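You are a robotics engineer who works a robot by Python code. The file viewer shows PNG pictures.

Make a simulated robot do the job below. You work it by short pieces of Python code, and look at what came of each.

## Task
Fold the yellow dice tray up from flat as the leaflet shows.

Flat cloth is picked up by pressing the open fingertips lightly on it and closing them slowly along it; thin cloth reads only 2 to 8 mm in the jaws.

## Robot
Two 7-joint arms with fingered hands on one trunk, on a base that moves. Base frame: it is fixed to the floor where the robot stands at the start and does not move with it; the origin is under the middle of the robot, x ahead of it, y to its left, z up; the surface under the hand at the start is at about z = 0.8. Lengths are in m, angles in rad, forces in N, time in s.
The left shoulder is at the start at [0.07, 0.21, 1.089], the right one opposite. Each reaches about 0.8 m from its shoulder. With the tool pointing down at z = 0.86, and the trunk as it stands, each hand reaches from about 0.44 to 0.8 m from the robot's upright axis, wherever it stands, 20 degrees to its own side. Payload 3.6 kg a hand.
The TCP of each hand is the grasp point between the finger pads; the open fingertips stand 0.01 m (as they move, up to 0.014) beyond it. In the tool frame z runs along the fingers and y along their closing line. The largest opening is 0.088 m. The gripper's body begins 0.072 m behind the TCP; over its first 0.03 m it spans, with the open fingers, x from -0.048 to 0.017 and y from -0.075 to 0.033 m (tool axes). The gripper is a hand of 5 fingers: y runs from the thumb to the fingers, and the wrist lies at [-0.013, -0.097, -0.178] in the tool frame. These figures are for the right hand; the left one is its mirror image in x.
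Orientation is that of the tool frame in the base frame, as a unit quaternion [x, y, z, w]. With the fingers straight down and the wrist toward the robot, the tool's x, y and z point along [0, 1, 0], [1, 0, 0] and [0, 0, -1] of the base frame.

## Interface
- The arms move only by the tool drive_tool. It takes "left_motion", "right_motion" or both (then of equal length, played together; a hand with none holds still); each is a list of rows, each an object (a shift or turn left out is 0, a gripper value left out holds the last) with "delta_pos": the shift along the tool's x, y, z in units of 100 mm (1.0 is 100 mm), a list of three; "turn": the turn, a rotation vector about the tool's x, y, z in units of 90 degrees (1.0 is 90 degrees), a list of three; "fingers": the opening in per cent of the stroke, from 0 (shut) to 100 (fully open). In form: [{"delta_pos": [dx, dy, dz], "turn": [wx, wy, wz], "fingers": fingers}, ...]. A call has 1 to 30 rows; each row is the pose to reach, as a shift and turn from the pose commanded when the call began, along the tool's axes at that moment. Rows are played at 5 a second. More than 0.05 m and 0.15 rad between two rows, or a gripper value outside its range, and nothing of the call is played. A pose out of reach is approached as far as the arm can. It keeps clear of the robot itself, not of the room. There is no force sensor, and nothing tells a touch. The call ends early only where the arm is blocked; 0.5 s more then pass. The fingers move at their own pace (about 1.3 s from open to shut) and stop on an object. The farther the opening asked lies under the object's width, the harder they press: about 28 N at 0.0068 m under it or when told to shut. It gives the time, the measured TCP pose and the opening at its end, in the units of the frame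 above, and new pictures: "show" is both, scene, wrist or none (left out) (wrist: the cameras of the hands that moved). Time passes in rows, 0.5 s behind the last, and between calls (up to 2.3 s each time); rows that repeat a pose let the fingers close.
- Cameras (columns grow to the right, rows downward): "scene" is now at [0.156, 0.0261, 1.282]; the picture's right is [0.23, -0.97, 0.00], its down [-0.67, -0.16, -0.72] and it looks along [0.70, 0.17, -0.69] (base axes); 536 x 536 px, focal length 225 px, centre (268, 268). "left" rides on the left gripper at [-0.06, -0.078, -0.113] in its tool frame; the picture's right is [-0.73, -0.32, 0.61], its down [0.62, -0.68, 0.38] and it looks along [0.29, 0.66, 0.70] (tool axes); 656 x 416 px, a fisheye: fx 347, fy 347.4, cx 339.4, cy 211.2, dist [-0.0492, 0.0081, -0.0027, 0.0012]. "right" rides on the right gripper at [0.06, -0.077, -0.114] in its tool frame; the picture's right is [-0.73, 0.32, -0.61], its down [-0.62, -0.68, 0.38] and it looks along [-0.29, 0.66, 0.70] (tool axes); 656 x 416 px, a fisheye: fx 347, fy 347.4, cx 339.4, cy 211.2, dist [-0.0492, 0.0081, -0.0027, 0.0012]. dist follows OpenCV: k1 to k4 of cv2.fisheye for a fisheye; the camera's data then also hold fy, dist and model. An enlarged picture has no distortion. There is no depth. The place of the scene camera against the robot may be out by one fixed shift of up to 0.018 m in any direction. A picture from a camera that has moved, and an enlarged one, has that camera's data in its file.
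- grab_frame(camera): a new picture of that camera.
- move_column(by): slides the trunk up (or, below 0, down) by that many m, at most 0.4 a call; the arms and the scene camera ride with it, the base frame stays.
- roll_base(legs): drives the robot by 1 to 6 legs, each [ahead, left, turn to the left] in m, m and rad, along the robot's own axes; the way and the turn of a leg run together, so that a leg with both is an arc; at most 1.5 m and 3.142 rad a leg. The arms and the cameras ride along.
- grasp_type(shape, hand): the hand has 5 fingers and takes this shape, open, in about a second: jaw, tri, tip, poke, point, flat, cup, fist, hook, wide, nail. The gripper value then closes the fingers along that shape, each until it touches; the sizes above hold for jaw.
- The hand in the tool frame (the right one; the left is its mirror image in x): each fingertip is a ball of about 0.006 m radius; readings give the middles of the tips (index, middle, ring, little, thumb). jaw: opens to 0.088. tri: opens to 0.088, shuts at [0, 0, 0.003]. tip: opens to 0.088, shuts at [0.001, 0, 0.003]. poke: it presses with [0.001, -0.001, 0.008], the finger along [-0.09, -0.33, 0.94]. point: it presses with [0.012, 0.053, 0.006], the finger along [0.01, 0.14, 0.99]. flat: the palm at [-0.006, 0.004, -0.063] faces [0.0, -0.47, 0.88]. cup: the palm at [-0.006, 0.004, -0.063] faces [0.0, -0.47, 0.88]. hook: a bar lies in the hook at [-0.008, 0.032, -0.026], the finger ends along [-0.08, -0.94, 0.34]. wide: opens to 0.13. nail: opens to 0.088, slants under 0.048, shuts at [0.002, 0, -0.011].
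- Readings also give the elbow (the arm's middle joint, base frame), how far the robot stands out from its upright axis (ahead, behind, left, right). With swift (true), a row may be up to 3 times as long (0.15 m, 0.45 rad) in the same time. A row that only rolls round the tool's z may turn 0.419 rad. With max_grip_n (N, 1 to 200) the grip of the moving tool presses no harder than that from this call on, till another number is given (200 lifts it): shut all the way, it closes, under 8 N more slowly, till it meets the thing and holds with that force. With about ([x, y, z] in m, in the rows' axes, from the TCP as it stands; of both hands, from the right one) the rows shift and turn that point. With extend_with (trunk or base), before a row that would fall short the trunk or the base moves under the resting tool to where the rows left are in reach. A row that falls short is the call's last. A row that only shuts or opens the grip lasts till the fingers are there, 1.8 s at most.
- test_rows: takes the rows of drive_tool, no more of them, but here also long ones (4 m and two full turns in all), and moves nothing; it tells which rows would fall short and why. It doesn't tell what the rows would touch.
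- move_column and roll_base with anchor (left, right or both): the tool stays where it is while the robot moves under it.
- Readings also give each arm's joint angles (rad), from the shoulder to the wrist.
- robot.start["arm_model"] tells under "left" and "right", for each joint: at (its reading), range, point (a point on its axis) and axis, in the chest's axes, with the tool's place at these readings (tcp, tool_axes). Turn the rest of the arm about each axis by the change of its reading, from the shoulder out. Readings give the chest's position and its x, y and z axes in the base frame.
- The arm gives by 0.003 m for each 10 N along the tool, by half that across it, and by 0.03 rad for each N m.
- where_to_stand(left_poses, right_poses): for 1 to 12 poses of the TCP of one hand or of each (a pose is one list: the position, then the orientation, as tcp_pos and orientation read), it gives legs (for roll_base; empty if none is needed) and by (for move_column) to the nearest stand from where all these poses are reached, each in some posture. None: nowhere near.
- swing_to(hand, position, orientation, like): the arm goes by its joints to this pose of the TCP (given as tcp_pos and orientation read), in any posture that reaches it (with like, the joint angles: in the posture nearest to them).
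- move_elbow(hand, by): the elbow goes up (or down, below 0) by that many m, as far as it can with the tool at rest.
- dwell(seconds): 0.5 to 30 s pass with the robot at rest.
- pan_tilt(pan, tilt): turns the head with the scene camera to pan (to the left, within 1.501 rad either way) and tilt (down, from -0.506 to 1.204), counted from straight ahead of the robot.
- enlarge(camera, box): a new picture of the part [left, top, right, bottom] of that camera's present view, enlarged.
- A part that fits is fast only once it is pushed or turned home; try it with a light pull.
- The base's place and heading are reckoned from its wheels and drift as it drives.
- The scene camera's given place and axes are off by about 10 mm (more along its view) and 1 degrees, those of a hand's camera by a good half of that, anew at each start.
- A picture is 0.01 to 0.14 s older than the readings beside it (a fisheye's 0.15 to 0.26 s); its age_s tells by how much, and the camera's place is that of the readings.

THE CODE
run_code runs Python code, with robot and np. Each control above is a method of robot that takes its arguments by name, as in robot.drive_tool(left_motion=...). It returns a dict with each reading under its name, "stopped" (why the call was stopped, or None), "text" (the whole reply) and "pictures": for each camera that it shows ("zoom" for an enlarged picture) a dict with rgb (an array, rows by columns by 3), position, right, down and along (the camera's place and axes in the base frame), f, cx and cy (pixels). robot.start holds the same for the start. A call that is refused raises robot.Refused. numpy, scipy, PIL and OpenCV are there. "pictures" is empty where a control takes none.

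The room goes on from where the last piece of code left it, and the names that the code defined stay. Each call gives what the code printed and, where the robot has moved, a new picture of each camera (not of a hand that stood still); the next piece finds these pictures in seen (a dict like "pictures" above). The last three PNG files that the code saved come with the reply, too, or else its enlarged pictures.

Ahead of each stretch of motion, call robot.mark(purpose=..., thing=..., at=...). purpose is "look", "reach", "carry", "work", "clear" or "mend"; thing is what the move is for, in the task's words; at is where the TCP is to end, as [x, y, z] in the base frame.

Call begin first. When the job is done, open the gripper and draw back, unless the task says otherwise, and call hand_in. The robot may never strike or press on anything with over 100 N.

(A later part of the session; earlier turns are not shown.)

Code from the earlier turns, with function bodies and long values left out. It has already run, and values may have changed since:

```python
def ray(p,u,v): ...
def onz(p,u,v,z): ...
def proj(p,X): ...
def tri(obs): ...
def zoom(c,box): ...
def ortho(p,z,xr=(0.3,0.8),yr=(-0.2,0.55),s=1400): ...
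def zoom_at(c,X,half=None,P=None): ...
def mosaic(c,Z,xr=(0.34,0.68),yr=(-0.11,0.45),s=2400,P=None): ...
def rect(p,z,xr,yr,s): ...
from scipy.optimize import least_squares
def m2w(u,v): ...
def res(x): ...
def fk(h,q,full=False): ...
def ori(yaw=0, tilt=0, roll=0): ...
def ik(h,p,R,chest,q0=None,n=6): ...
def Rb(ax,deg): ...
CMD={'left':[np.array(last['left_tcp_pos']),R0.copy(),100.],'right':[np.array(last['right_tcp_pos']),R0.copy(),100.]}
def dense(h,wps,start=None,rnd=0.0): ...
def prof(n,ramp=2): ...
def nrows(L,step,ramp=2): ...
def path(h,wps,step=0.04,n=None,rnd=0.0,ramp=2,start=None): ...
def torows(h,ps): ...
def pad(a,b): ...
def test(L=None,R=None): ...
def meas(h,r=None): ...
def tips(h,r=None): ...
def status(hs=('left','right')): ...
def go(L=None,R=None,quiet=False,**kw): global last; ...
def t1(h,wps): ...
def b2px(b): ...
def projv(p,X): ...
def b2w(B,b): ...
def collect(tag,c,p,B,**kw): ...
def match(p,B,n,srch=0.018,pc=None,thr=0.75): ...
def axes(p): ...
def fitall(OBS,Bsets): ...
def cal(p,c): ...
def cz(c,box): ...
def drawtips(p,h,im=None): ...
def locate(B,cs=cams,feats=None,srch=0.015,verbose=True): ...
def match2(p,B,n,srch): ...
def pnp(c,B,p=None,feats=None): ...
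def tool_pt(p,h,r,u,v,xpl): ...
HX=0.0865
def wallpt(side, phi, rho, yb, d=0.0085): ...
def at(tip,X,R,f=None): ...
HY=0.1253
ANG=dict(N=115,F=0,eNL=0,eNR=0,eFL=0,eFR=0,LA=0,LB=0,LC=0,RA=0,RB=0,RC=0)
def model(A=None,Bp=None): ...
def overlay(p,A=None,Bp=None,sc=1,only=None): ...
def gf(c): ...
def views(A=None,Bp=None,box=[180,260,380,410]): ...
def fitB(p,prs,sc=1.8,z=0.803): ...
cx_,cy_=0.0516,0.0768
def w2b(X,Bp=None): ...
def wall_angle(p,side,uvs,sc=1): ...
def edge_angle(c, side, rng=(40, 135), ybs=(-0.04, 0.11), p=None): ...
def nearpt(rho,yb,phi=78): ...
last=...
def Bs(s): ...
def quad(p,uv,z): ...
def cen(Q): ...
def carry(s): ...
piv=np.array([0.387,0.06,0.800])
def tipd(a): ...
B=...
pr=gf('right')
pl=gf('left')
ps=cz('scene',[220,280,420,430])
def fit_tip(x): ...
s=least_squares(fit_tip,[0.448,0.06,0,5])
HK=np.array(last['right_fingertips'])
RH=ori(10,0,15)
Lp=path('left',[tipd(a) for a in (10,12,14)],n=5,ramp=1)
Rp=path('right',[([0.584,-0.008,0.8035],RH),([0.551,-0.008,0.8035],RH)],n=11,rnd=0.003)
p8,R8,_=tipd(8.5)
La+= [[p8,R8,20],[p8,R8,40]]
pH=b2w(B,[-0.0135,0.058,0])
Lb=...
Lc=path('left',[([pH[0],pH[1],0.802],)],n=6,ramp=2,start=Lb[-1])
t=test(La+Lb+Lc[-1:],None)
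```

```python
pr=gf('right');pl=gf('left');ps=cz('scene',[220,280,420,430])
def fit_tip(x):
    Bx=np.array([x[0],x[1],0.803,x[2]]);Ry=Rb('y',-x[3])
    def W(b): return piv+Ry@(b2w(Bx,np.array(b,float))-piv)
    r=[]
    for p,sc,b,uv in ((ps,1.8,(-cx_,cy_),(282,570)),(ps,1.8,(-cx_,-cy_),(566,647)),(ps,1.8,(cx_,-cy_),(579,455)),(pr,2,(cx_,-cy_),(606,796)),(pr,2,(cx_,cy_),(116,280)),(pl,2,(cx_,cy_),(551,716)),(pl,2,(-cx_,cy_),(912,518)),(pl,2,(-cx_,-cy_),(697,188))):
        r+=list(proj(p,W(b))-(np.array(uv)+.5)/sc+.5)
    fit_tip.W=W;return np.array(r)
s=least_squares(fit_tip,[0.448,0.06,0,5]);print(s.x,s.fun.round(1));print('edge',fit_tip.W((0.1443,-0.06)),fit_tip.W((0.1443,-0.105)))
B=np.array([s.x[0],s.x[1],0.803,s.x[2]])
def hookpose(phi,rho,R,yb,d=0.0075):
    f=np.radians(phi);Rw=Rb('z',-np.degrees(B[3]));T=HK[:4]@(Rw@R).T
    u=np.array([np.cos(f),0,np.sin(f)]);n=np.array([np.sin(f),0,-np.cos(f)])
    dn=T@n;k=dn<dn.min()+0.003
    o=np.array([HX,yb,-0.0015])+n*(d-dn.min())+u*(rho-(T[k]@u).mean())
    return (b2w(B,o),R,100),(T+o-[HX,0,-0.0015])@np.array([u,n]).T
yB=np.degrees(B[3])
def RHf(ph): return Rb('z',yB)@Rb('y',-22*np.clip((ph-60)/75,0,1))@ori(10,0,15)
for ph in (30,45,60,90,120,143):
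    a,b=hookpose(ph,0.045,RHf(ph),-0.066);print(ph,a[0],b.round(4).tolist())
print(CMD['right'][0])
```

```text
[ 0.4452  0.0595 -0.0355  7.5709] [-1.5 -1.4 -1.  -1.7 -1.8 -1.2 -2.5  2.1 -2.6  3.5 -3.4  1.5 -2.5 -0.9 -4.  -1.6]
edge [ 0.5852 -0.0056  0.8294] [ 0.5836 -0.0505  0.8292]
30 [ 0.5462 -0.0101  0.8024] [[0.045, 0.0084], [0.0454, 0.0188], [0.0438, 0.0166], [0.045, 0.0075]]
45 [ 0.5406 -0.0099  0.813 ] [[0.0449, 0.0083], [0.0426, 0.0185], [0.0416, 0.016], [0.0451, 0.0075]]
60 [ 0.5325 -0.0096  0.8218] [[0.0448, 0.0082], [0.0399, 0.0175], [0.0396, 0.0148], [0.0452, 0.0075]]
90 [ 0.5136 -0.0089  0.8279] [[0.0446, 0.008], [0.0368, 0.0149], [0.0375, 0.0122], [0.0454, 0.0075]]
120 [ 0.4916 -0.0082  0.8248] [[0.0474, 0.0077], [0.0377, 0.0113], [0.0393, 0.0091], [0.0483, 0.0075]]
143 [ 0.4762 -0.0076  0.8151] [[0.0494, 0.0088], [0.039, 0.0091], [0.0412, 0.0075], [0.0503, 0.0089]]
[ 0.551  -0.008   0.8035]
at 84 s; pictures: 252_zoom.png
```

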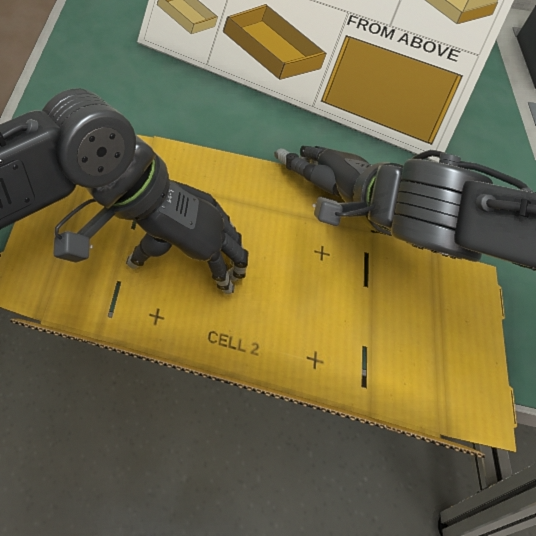

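```python
robot.mark(purpose='work',thing='far long wall, folded up while the floor is held',at=[0.476,-0.008,0.816])
CMD['left'][0]=CMD['left'][0]+[0.0018,0,0.001];CMD['right'][0]=CMD['right'][0]+[0,0,0.001]
Lp=path('left',[([0.434,0.118,0.818],ori(-92)),([0.434,0.118,0.801],ori(-92))],n=6,ramp=2)
Rp=[list(CMD['right'])]*2+path('right',[hookpose(33,0.045,RHf(33),-0.066)[0]],n=4,ramp=1)
go(Lp,Rp)
FL2=['cFL','cFR','cNL','cNR','LIf','LIn','RIf','RIn','sFR','sNR','sNL','sFL','txt']
B=locate(B,feats=FL2,srch=0.012);ANG['F']=33;views(box=[220,280,420,430])
```

```text
left pos [0.4352 0.1172 0.8104] err mm [ 1.2 -0.8  9.4] rot deg [-1.7 -0.4  0.2] w 0.0801 q [0.564, 0.531, -0.96, 1.604, 1.269, -1.094, -0.93]
   tips tool [-0.0058, 0.0466, 0.0028] [0.0096, 0.0501, 0.002] [0.0004, -0.0515, 0.001] world idx [0.4279 0.0707 0.8089] th [0.4373 0.1686 0.8079]
right pos [ 0.5441 -0.0089  0.8011] err mm [-1.2  1.2 -3.5] rot deg [ 0.1  0.6 -0.1] w 0.04 q [1.152, 0.586, -1.847, 1.515, 0.511, -0.588, 1.52]
   tips tool [0.006, 0.0288, -0.0126] [-0.0092, 0.0304, -0.0082] [0.0424, 0.0409, -0.0348] world idx [ 0.5724 -0.0025  0.8145] th [0.5807 0.0283 0.8454]
B [ 0.4422  0.0573 -0.0622] deg -3.56 inl 11 of 14 [('s:cFR', 1.0), ('s:cNL', 0.4), ('s:cNR', 0.8), ('s:LIn', 0.9), ('s:RIf', 3.1), ('s:RIn', 1.2), ('s:sNR', 0.4), ('s:sNL', 0.9), ('l:cNL', 0.6), ('l:cNR', 0.9), ('l:RIn', 4.6), ('l:sNR', 1.5), ('l:txt', 0.1), ('r:LIf', 7.2)]
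at 86 s; pictures: scene, right, left, vs.png, vl.png, vr.png
```

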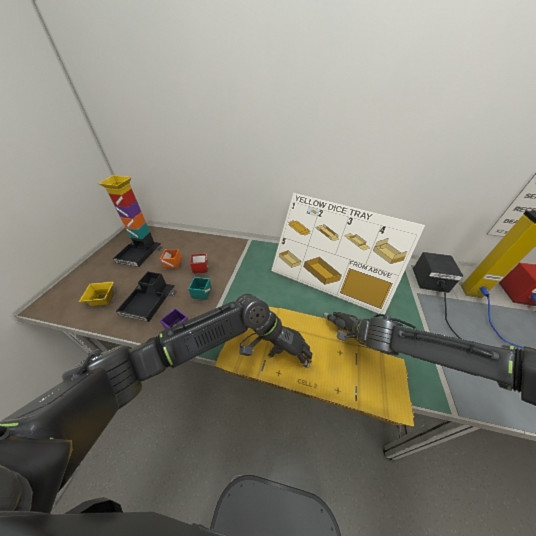

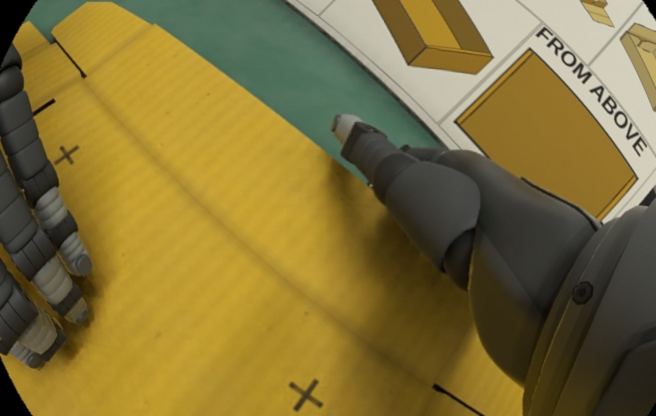

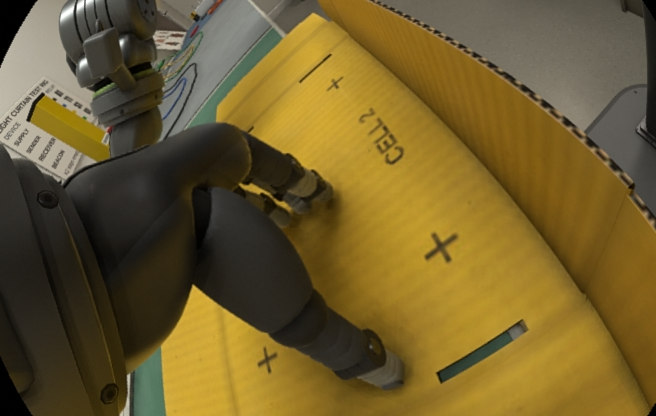

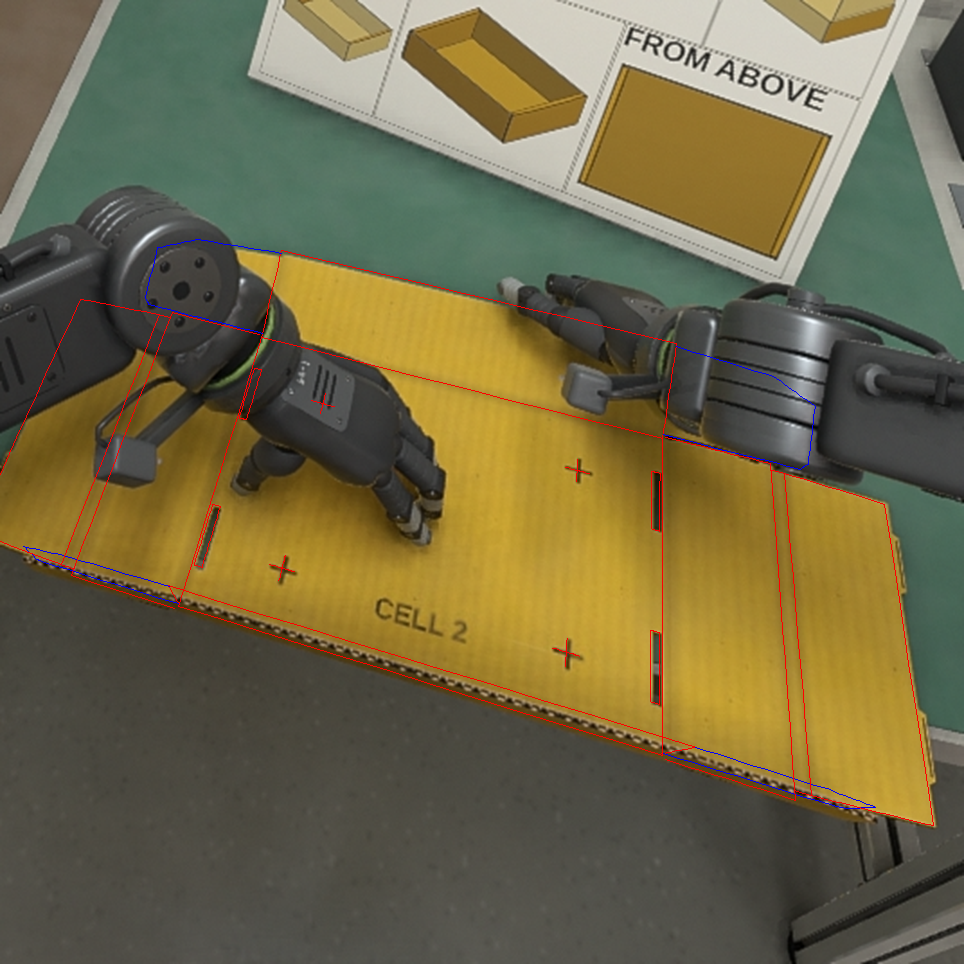

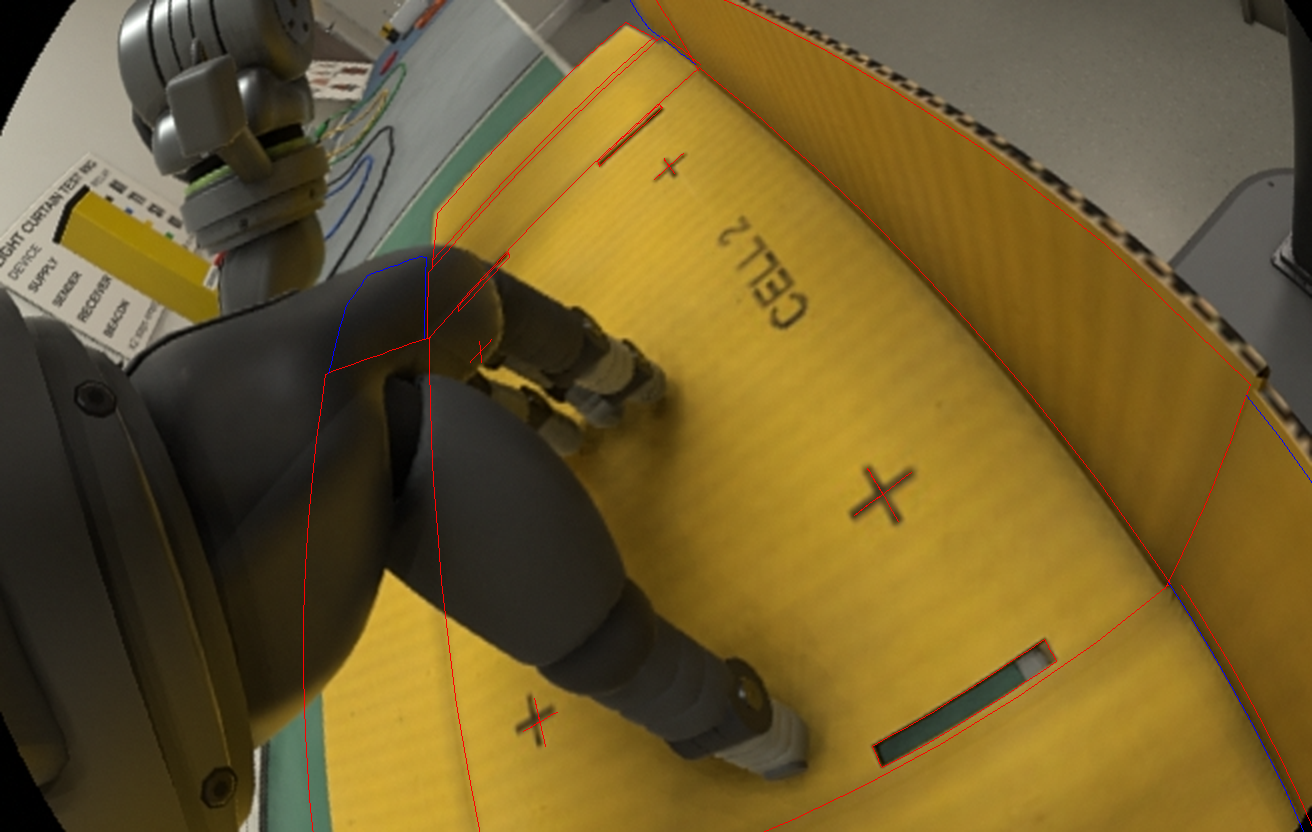

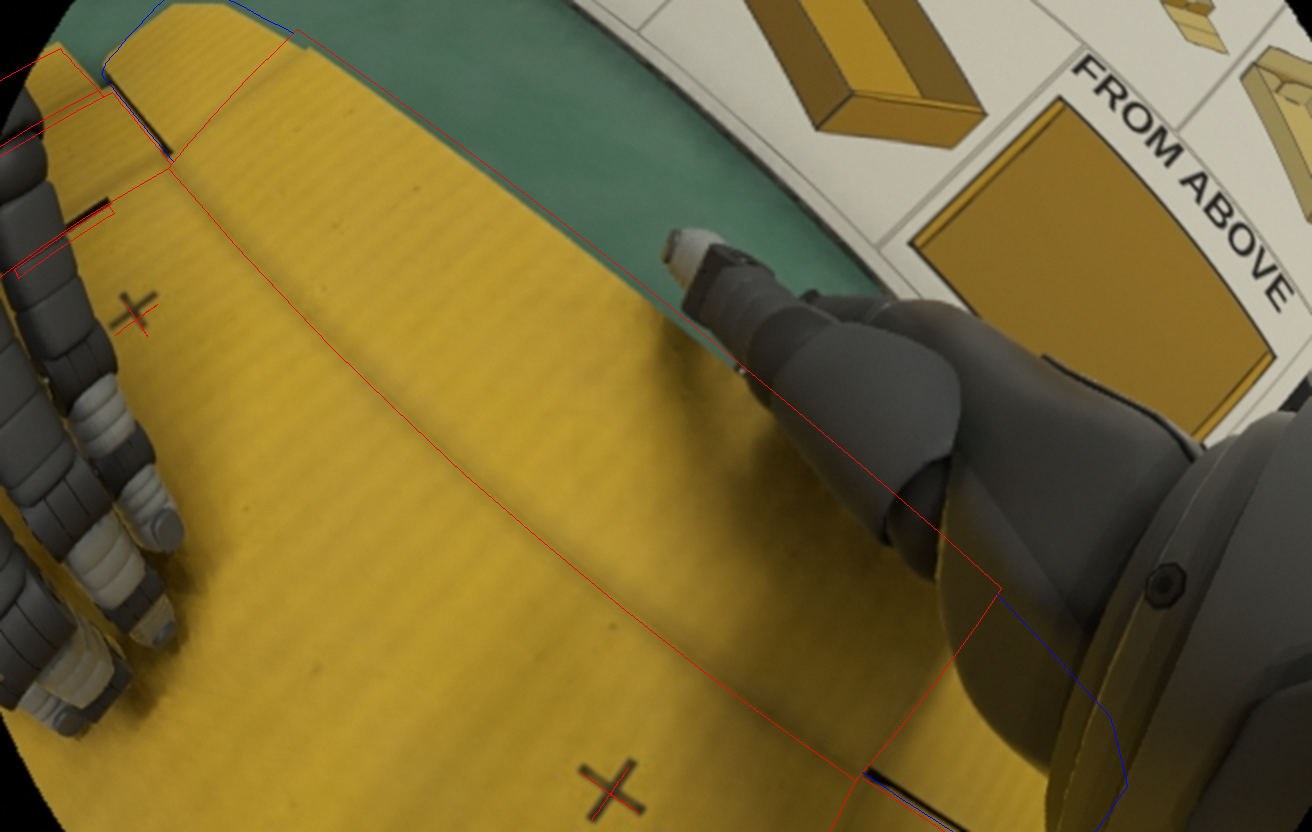

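```python
yB=np.degrees(B[3])
def hk(ph,rho=0.046):
    (p,R,f),_=hookpose(ph,rho,RHf(ph),-0.066,d=0.0065);return (p+[0,0,0.0015],R,f)
Rp=path('right',[hk(ph,0.045 if ph<60 else 0.047) for ph in list(range(40,141,10))+[146]],step=0.008)
t=test(None,Rp);print(len(Rp))
if 'short' not in t['text']:
    go(None,Rp);print(last['right_fingertips'])
    B=locate(B,feats=FL2,srch=0.012);ANG['F']=138;ANG['N']=75;views(box=[220,280,420,430])
```

```text
every row is in reach
right fingertips at the last pose, as now bent (base frame): [[0.488, -0.004, 0.839], [0.495, -0.017, 0.833], [0.492, -0.033, 0.833], [0.483, -0.052, 0.838], [0.486, 0.027, 0.87]]
22
right pos [ 0.4693 -0.0113  0.8189] err mm [ 1.8 -0.9  3.5] rot deg [ 0.1 -0.1 -0. ] w 0.04 q [0.841, 0.745, -1.742, 1.904, -0.391, -0.955, 1.904]
   tips tool [0.0072, 0.0283, -0.0135] [-0.0092, 0.0304, -0.0082] [0.0424, 0.0409, -0.0348] world idx [ 0.4894 -0.0043  0.843 ] th [0.4871 0.0261 0.8734]
[[0.0072, 0.0283, -0.0135], [-0.0092, 0.0304, -0.0082], [-0.0236, 0.0252, -0.0132], [-0.0392, 0.0177, -0.0248], [0.0424, 0.0409, -0.0348]]
B [ 0.438   0.0542 -0.0927] deg -5.31 inl 7 of 10 [('s:cNL', 0.4), ('s:LIn', 0.2), ('s:RIf', 0.7), ('s:RIn', 7.4), ('s:sNL', 0.8), ('l:cNL', 1.3), ('l:cNR', 1.9), ('l:sNR', 3.4), ('l:txt', 0.9), ('r:txt', 2.5)]
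at 93 s; pictures: scene, right, left, vs.png, vl.png, vr.png
```

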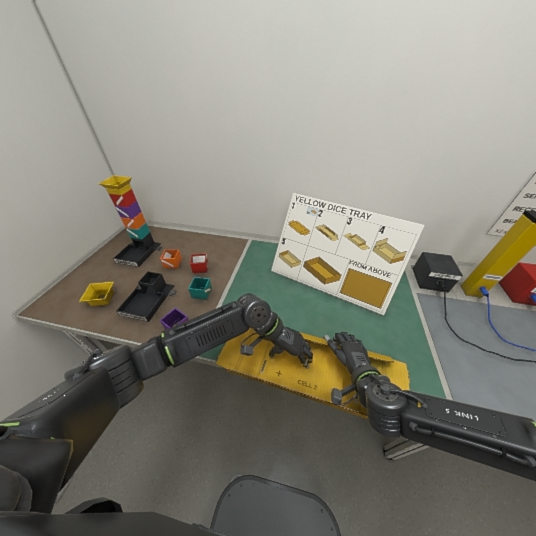

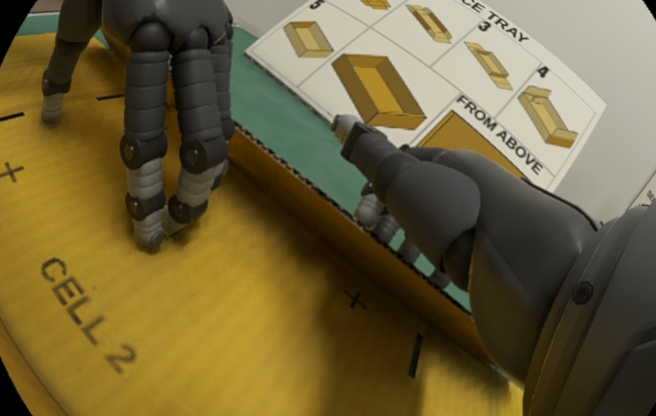

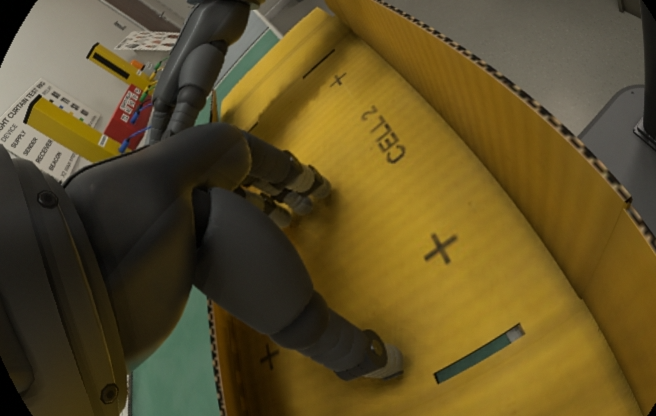

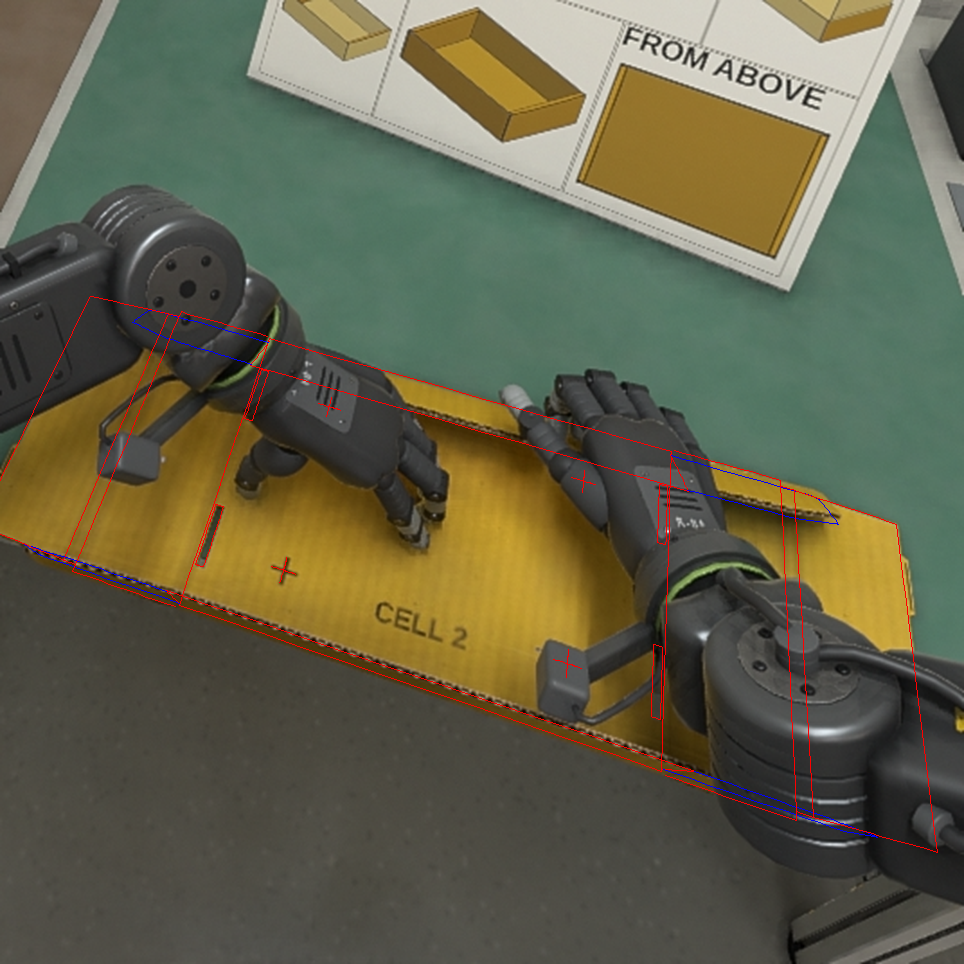

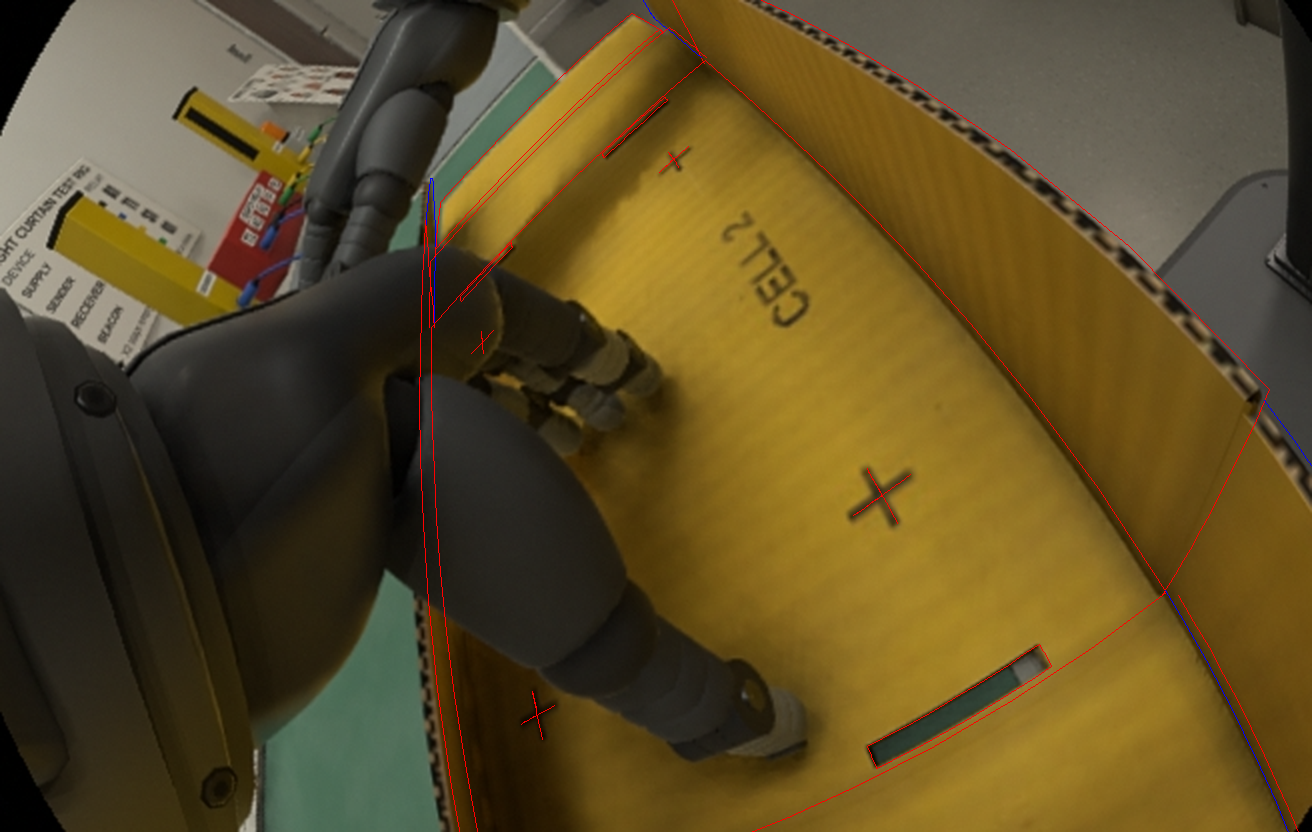

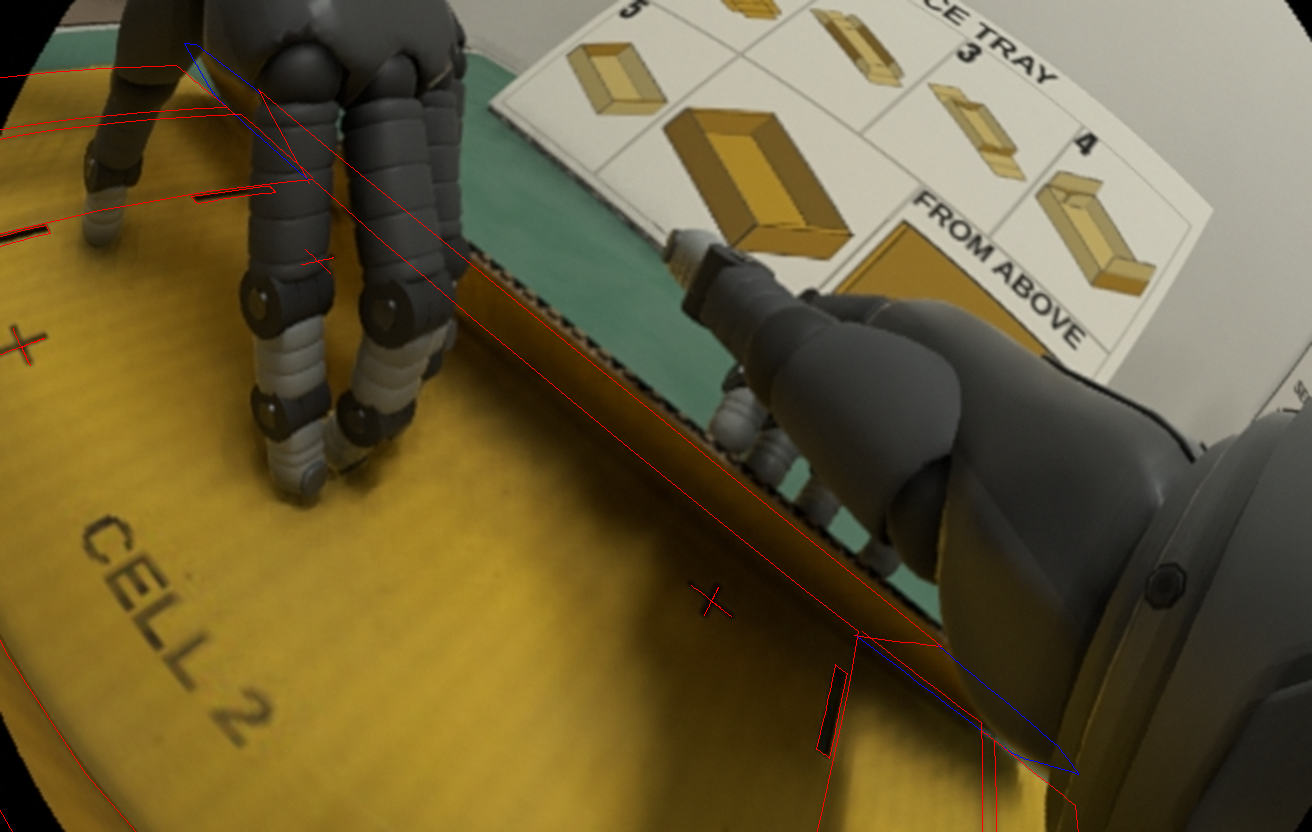

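```python
yB=np.degrees(B[3])
Rp=path('right',[hk(146,0.047)],n=3,ramp=1)
Rp+=[Rp[-1]]
Rp2=path('right',[hk(ph,0.048) for ph in (130,115,100,85,68)],step=0.014,start=Rp[-1])
pe_=Rp2[-1][0]
Rp3=path('right',[(pe_+[0.008,0,0.01],),(pe_+[0.008,-0.01,0.045],),(b2w(B,[0.04,-0.17,0.10]),ori(25,12))],step=0.025,rnd=0.008,start=Rp2[-1])
t=test(None,Rp+Rp2+Rp3);print(len(Rp+Rp2+Rp3))
if 'short' not in t['text']:
    go(None,Rp+Rp2)
    robot.mark(purpose='clear',thing='far long wall',at=[float(x) for x in Rp3[-1][0]])
    go(None,Rp3)
    last=robot.grasp_type(shape='jaw',hand='right');CMD['right'][2]=100
    B=locate(B,feats=FL2,srch=0.012);ANG['F']=77;ANG['N']=76;views(box=[220,280,420,430])
```

```text
every row is in reach
right fingertips at the last pose, as now bent (base frame): [[0.481, -0.102, 0.923], [0.492, -0.114, 0.917], [0.493, -0.131, 0.921], [0.489, -0.149, 0.931], [0.474, -0.066, 0.946]]
25
right pos [ 0.5166 -0.0193  0.827 ] err mm [-0.3  0.1 -2.1] rot deg [-0.  -0.1 -0.1] w 0.04 q [1.119, 0.7, -1.787, 1.745, 0.344, -0.757, 1.648]
   tips tool [0.0072, 0.0283, -0.0135] [-0.0092, 0.0304, -0.0082] [0.0424, 0.0409, -0.0348] world idx [ 0.5439 -0.0135  0.843 ] th [0.5529 0.016  0.873 ]
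right pos [ 0.4594 -0.1196  0.9026] err mm [-2.7 -0.8 -0.4] rot deg [ 0.2  0.1 -0.1] w 0.0399 q [1.258, 1.154, -1.887, 2.154, 0.188, -0.646, 1.297]
   tips tool [0.0072, 0.0283, -0.0135] [-0.0092, 0.0304, -0.0082] [0.0424, 0.0409, -0.0348] world idx [ 0.4789 -0.1026  0.9217] th [ 0.4713 -0.0675  0.9453]
B [ 0.4377  0.0546 -0.0983] deg -5.63 inl 18 of 22 [('s:cFR', 0.4), ('s:cNL', 0.4), ('s:cNR', 0.6), ('s:LIn', 0.4), ('s:RIn', 1.2), ('s:sFR', 0.8), ('s:sNR', 0.6), ('s:sNL', 0.5), ('l:cNL', 1.9), ('l:cNR', 2.3), ('l:RIf', 3.2), ('l:RIn', 1.5), ('l:sNR', 2.3), ('l:txt', 2.2), ('r:cFR', 1.2), ('r:cNL', 1.1), ('r:cNR', 1.0), ('r:RIf', 0.5), ('r:sFR', 0.8), ('r:sNR', 0.7), ('r:sNL', 0.6), ('r:txt', 1.0)]
at 105 s; pictures: scene, right, vs.png, vl.png, vr.png
```

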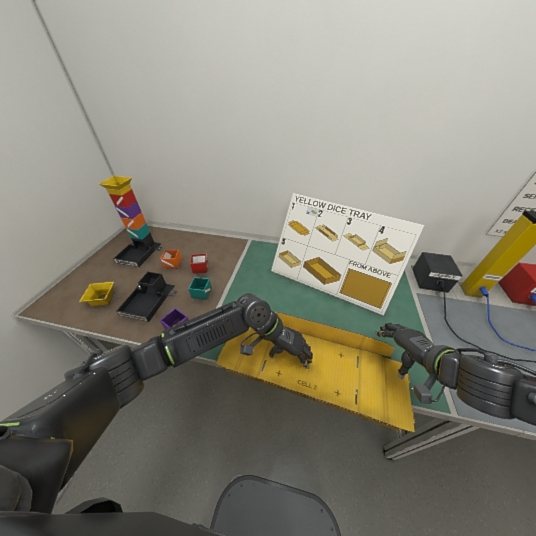

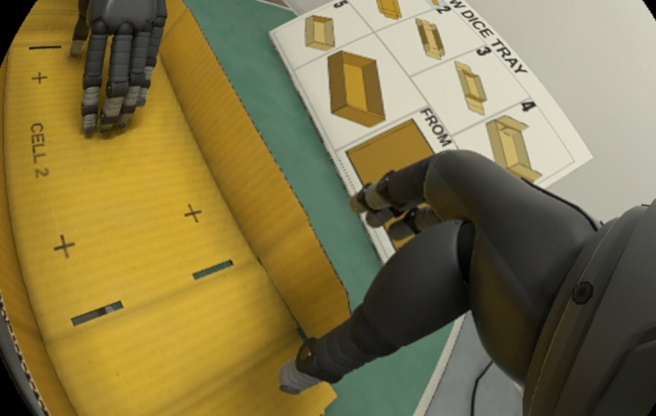

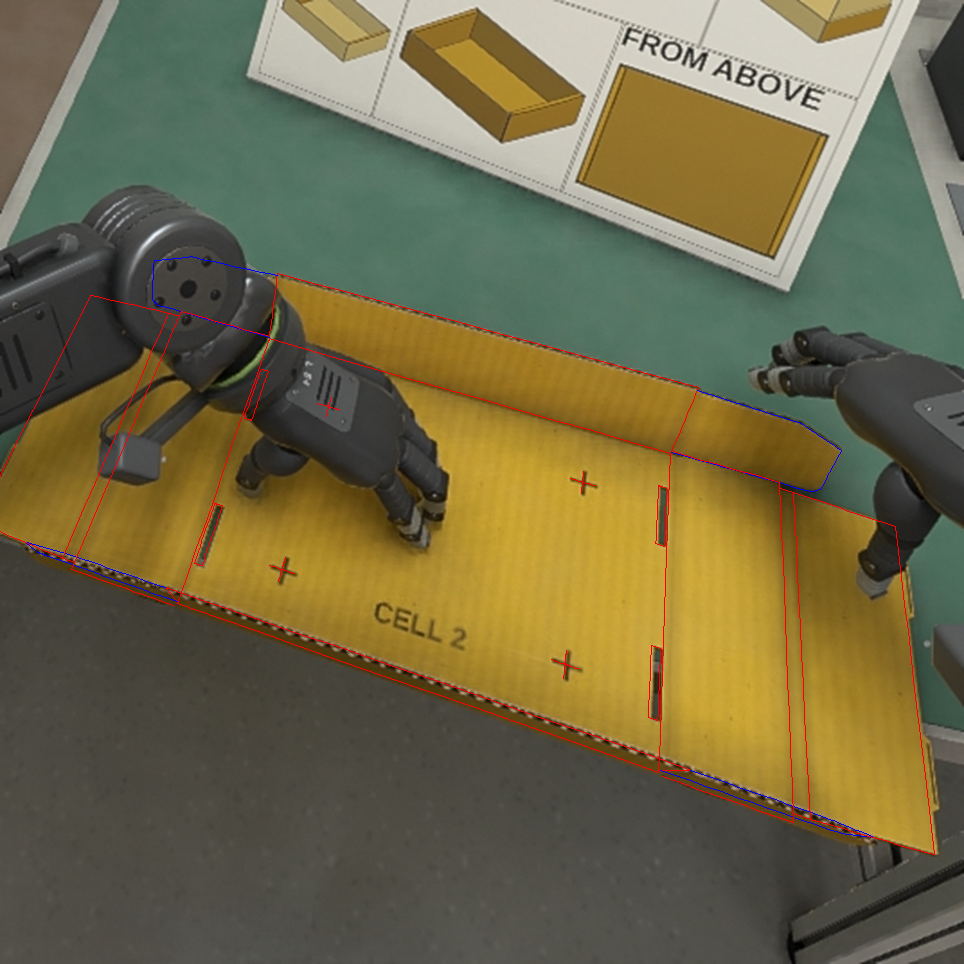

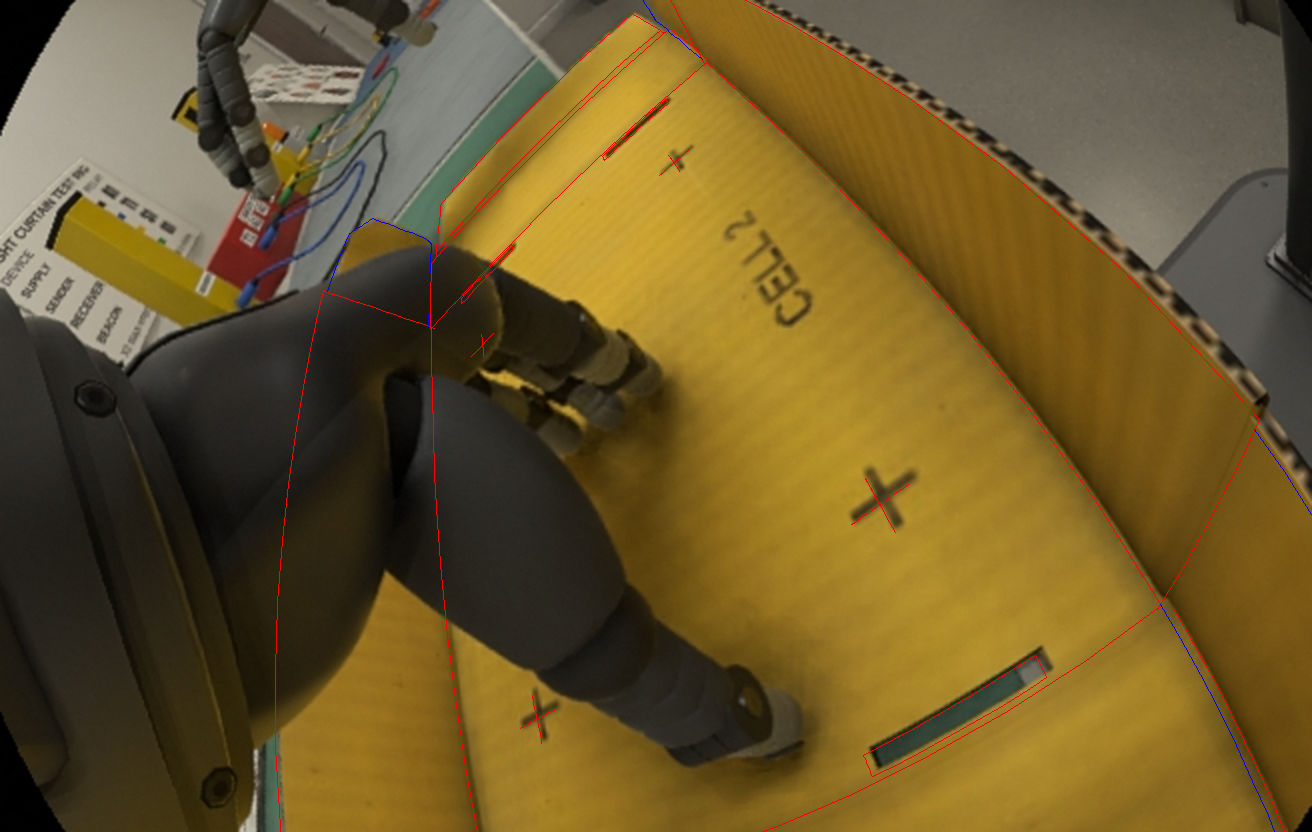

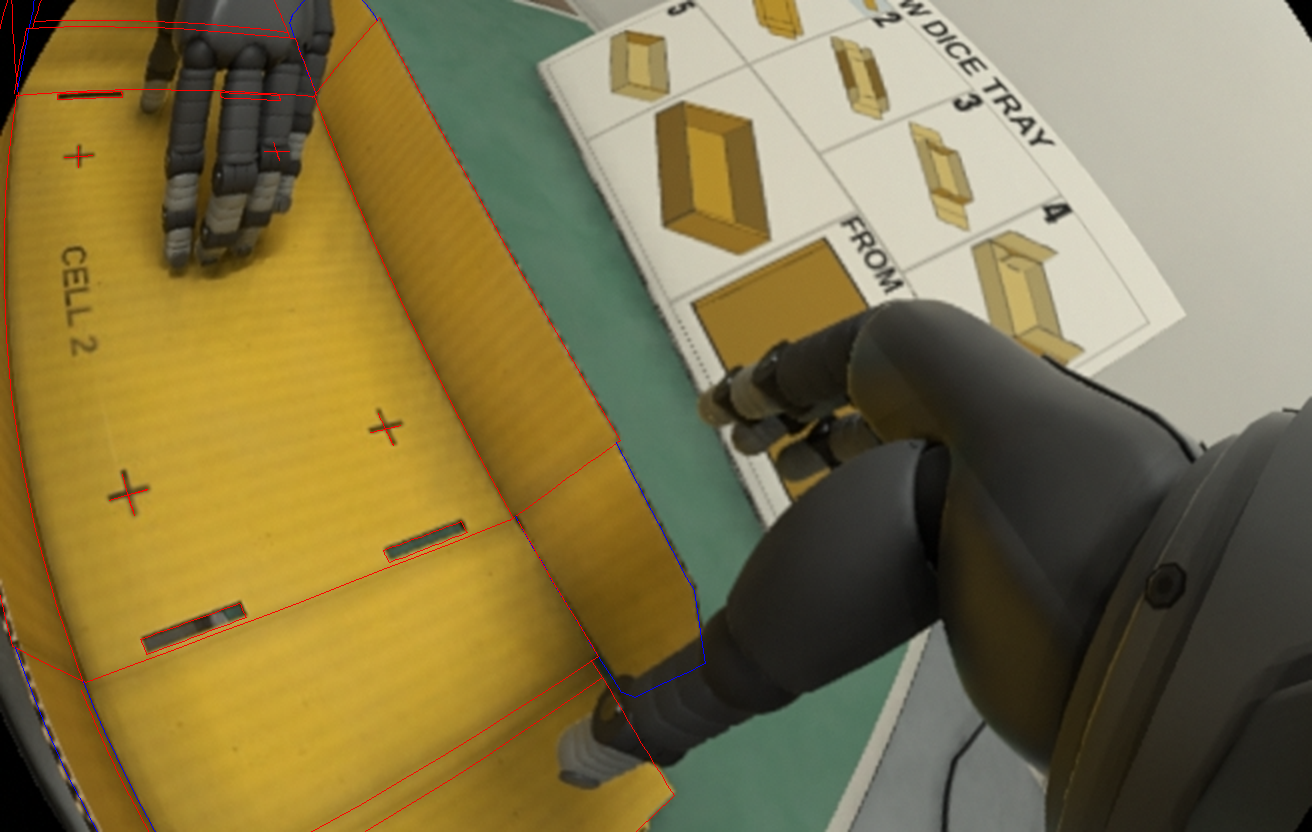

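```python
TJ=np.array([0,-0.05,0.0012])
CMD['right'][0]=CMD['right'][0]+[-0.0015,0,-0.001]
def earpt(sx,sy,g,a=0.06,b=0.036,d=0.0075,phi=None):
    f=np.radians(phi or ANG['F' if sx>0 else 'N']);g=np.radians(g)
    u=np.array([sx*np.cos(f),0,np.sin(f)]);n=np.array([-sx*np.sin(f),0,np.cos(f)]);ey=np.array([0,sy,0.])
    w=ey*np.cos(g)+n*np.sin(g);m=-ey*np.sin(g)+n*np.cos(g)
    return b2w(B,np.array([sx*HX,sy*HY,-0.0015])+a*w+b*u-d*m)
RE=ori(25,25)
s0=earpt(1,-1,-8)
Ra_=path('right',[at(TJ,s0+[0.002,0,0.05],RE,100),at(TJ,s0+[0,0,0.008],RE,100)],step=0.025,rnd=0.01)
Rb_=path('right',[at(TJ,earpt(1,-1,g),RE,100) for g in list(range(0,141,10))+[144]],step=0.014,start=Ra_[-1])
t=test(None,Ra_+Rb_);print(len(Ra_+Rb_))
if 'short' not in t['text']:
    robot.mark(purpose='work',thing='far right ear, folded in',at=[float(x) for x in Rb_[-1][0]])
    go(None,Ra_+Rb_)
    ANG['eFR']=140;views(box=[220,280,420,430])
```

```text
every row is in reach
right fingertips at the last pose, as now bent (base frame): [[0.565, 0.011, 0.888], [0.572, -0.001, 0.888], [0.577, -0.014, 0.89], [0.575, -0.03, 0.905], [0.485, -0.031, 0.847]]
23
right pos [ 0.5249 -0.0119  0.8691] err mm [0.5 0.7 1. ] rot deg [ 0.  -0.   0.1] w 0.0802 q [0.93, 0.78, -1.613, 1.866, -0.215, -0.714, 1.494]
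   tips tool [0.0046, 0.0495, 0.0019] [-0.0085, 0.0502, 0.0034] [0.0, -0.0499, 0.0008] world idx [0.5643 0.0116 0.8883] th [ 0.4843 -0.0309  0.8473]
at 113 s; pictures: scene, right, vs.png, vl.png, vr.png
```

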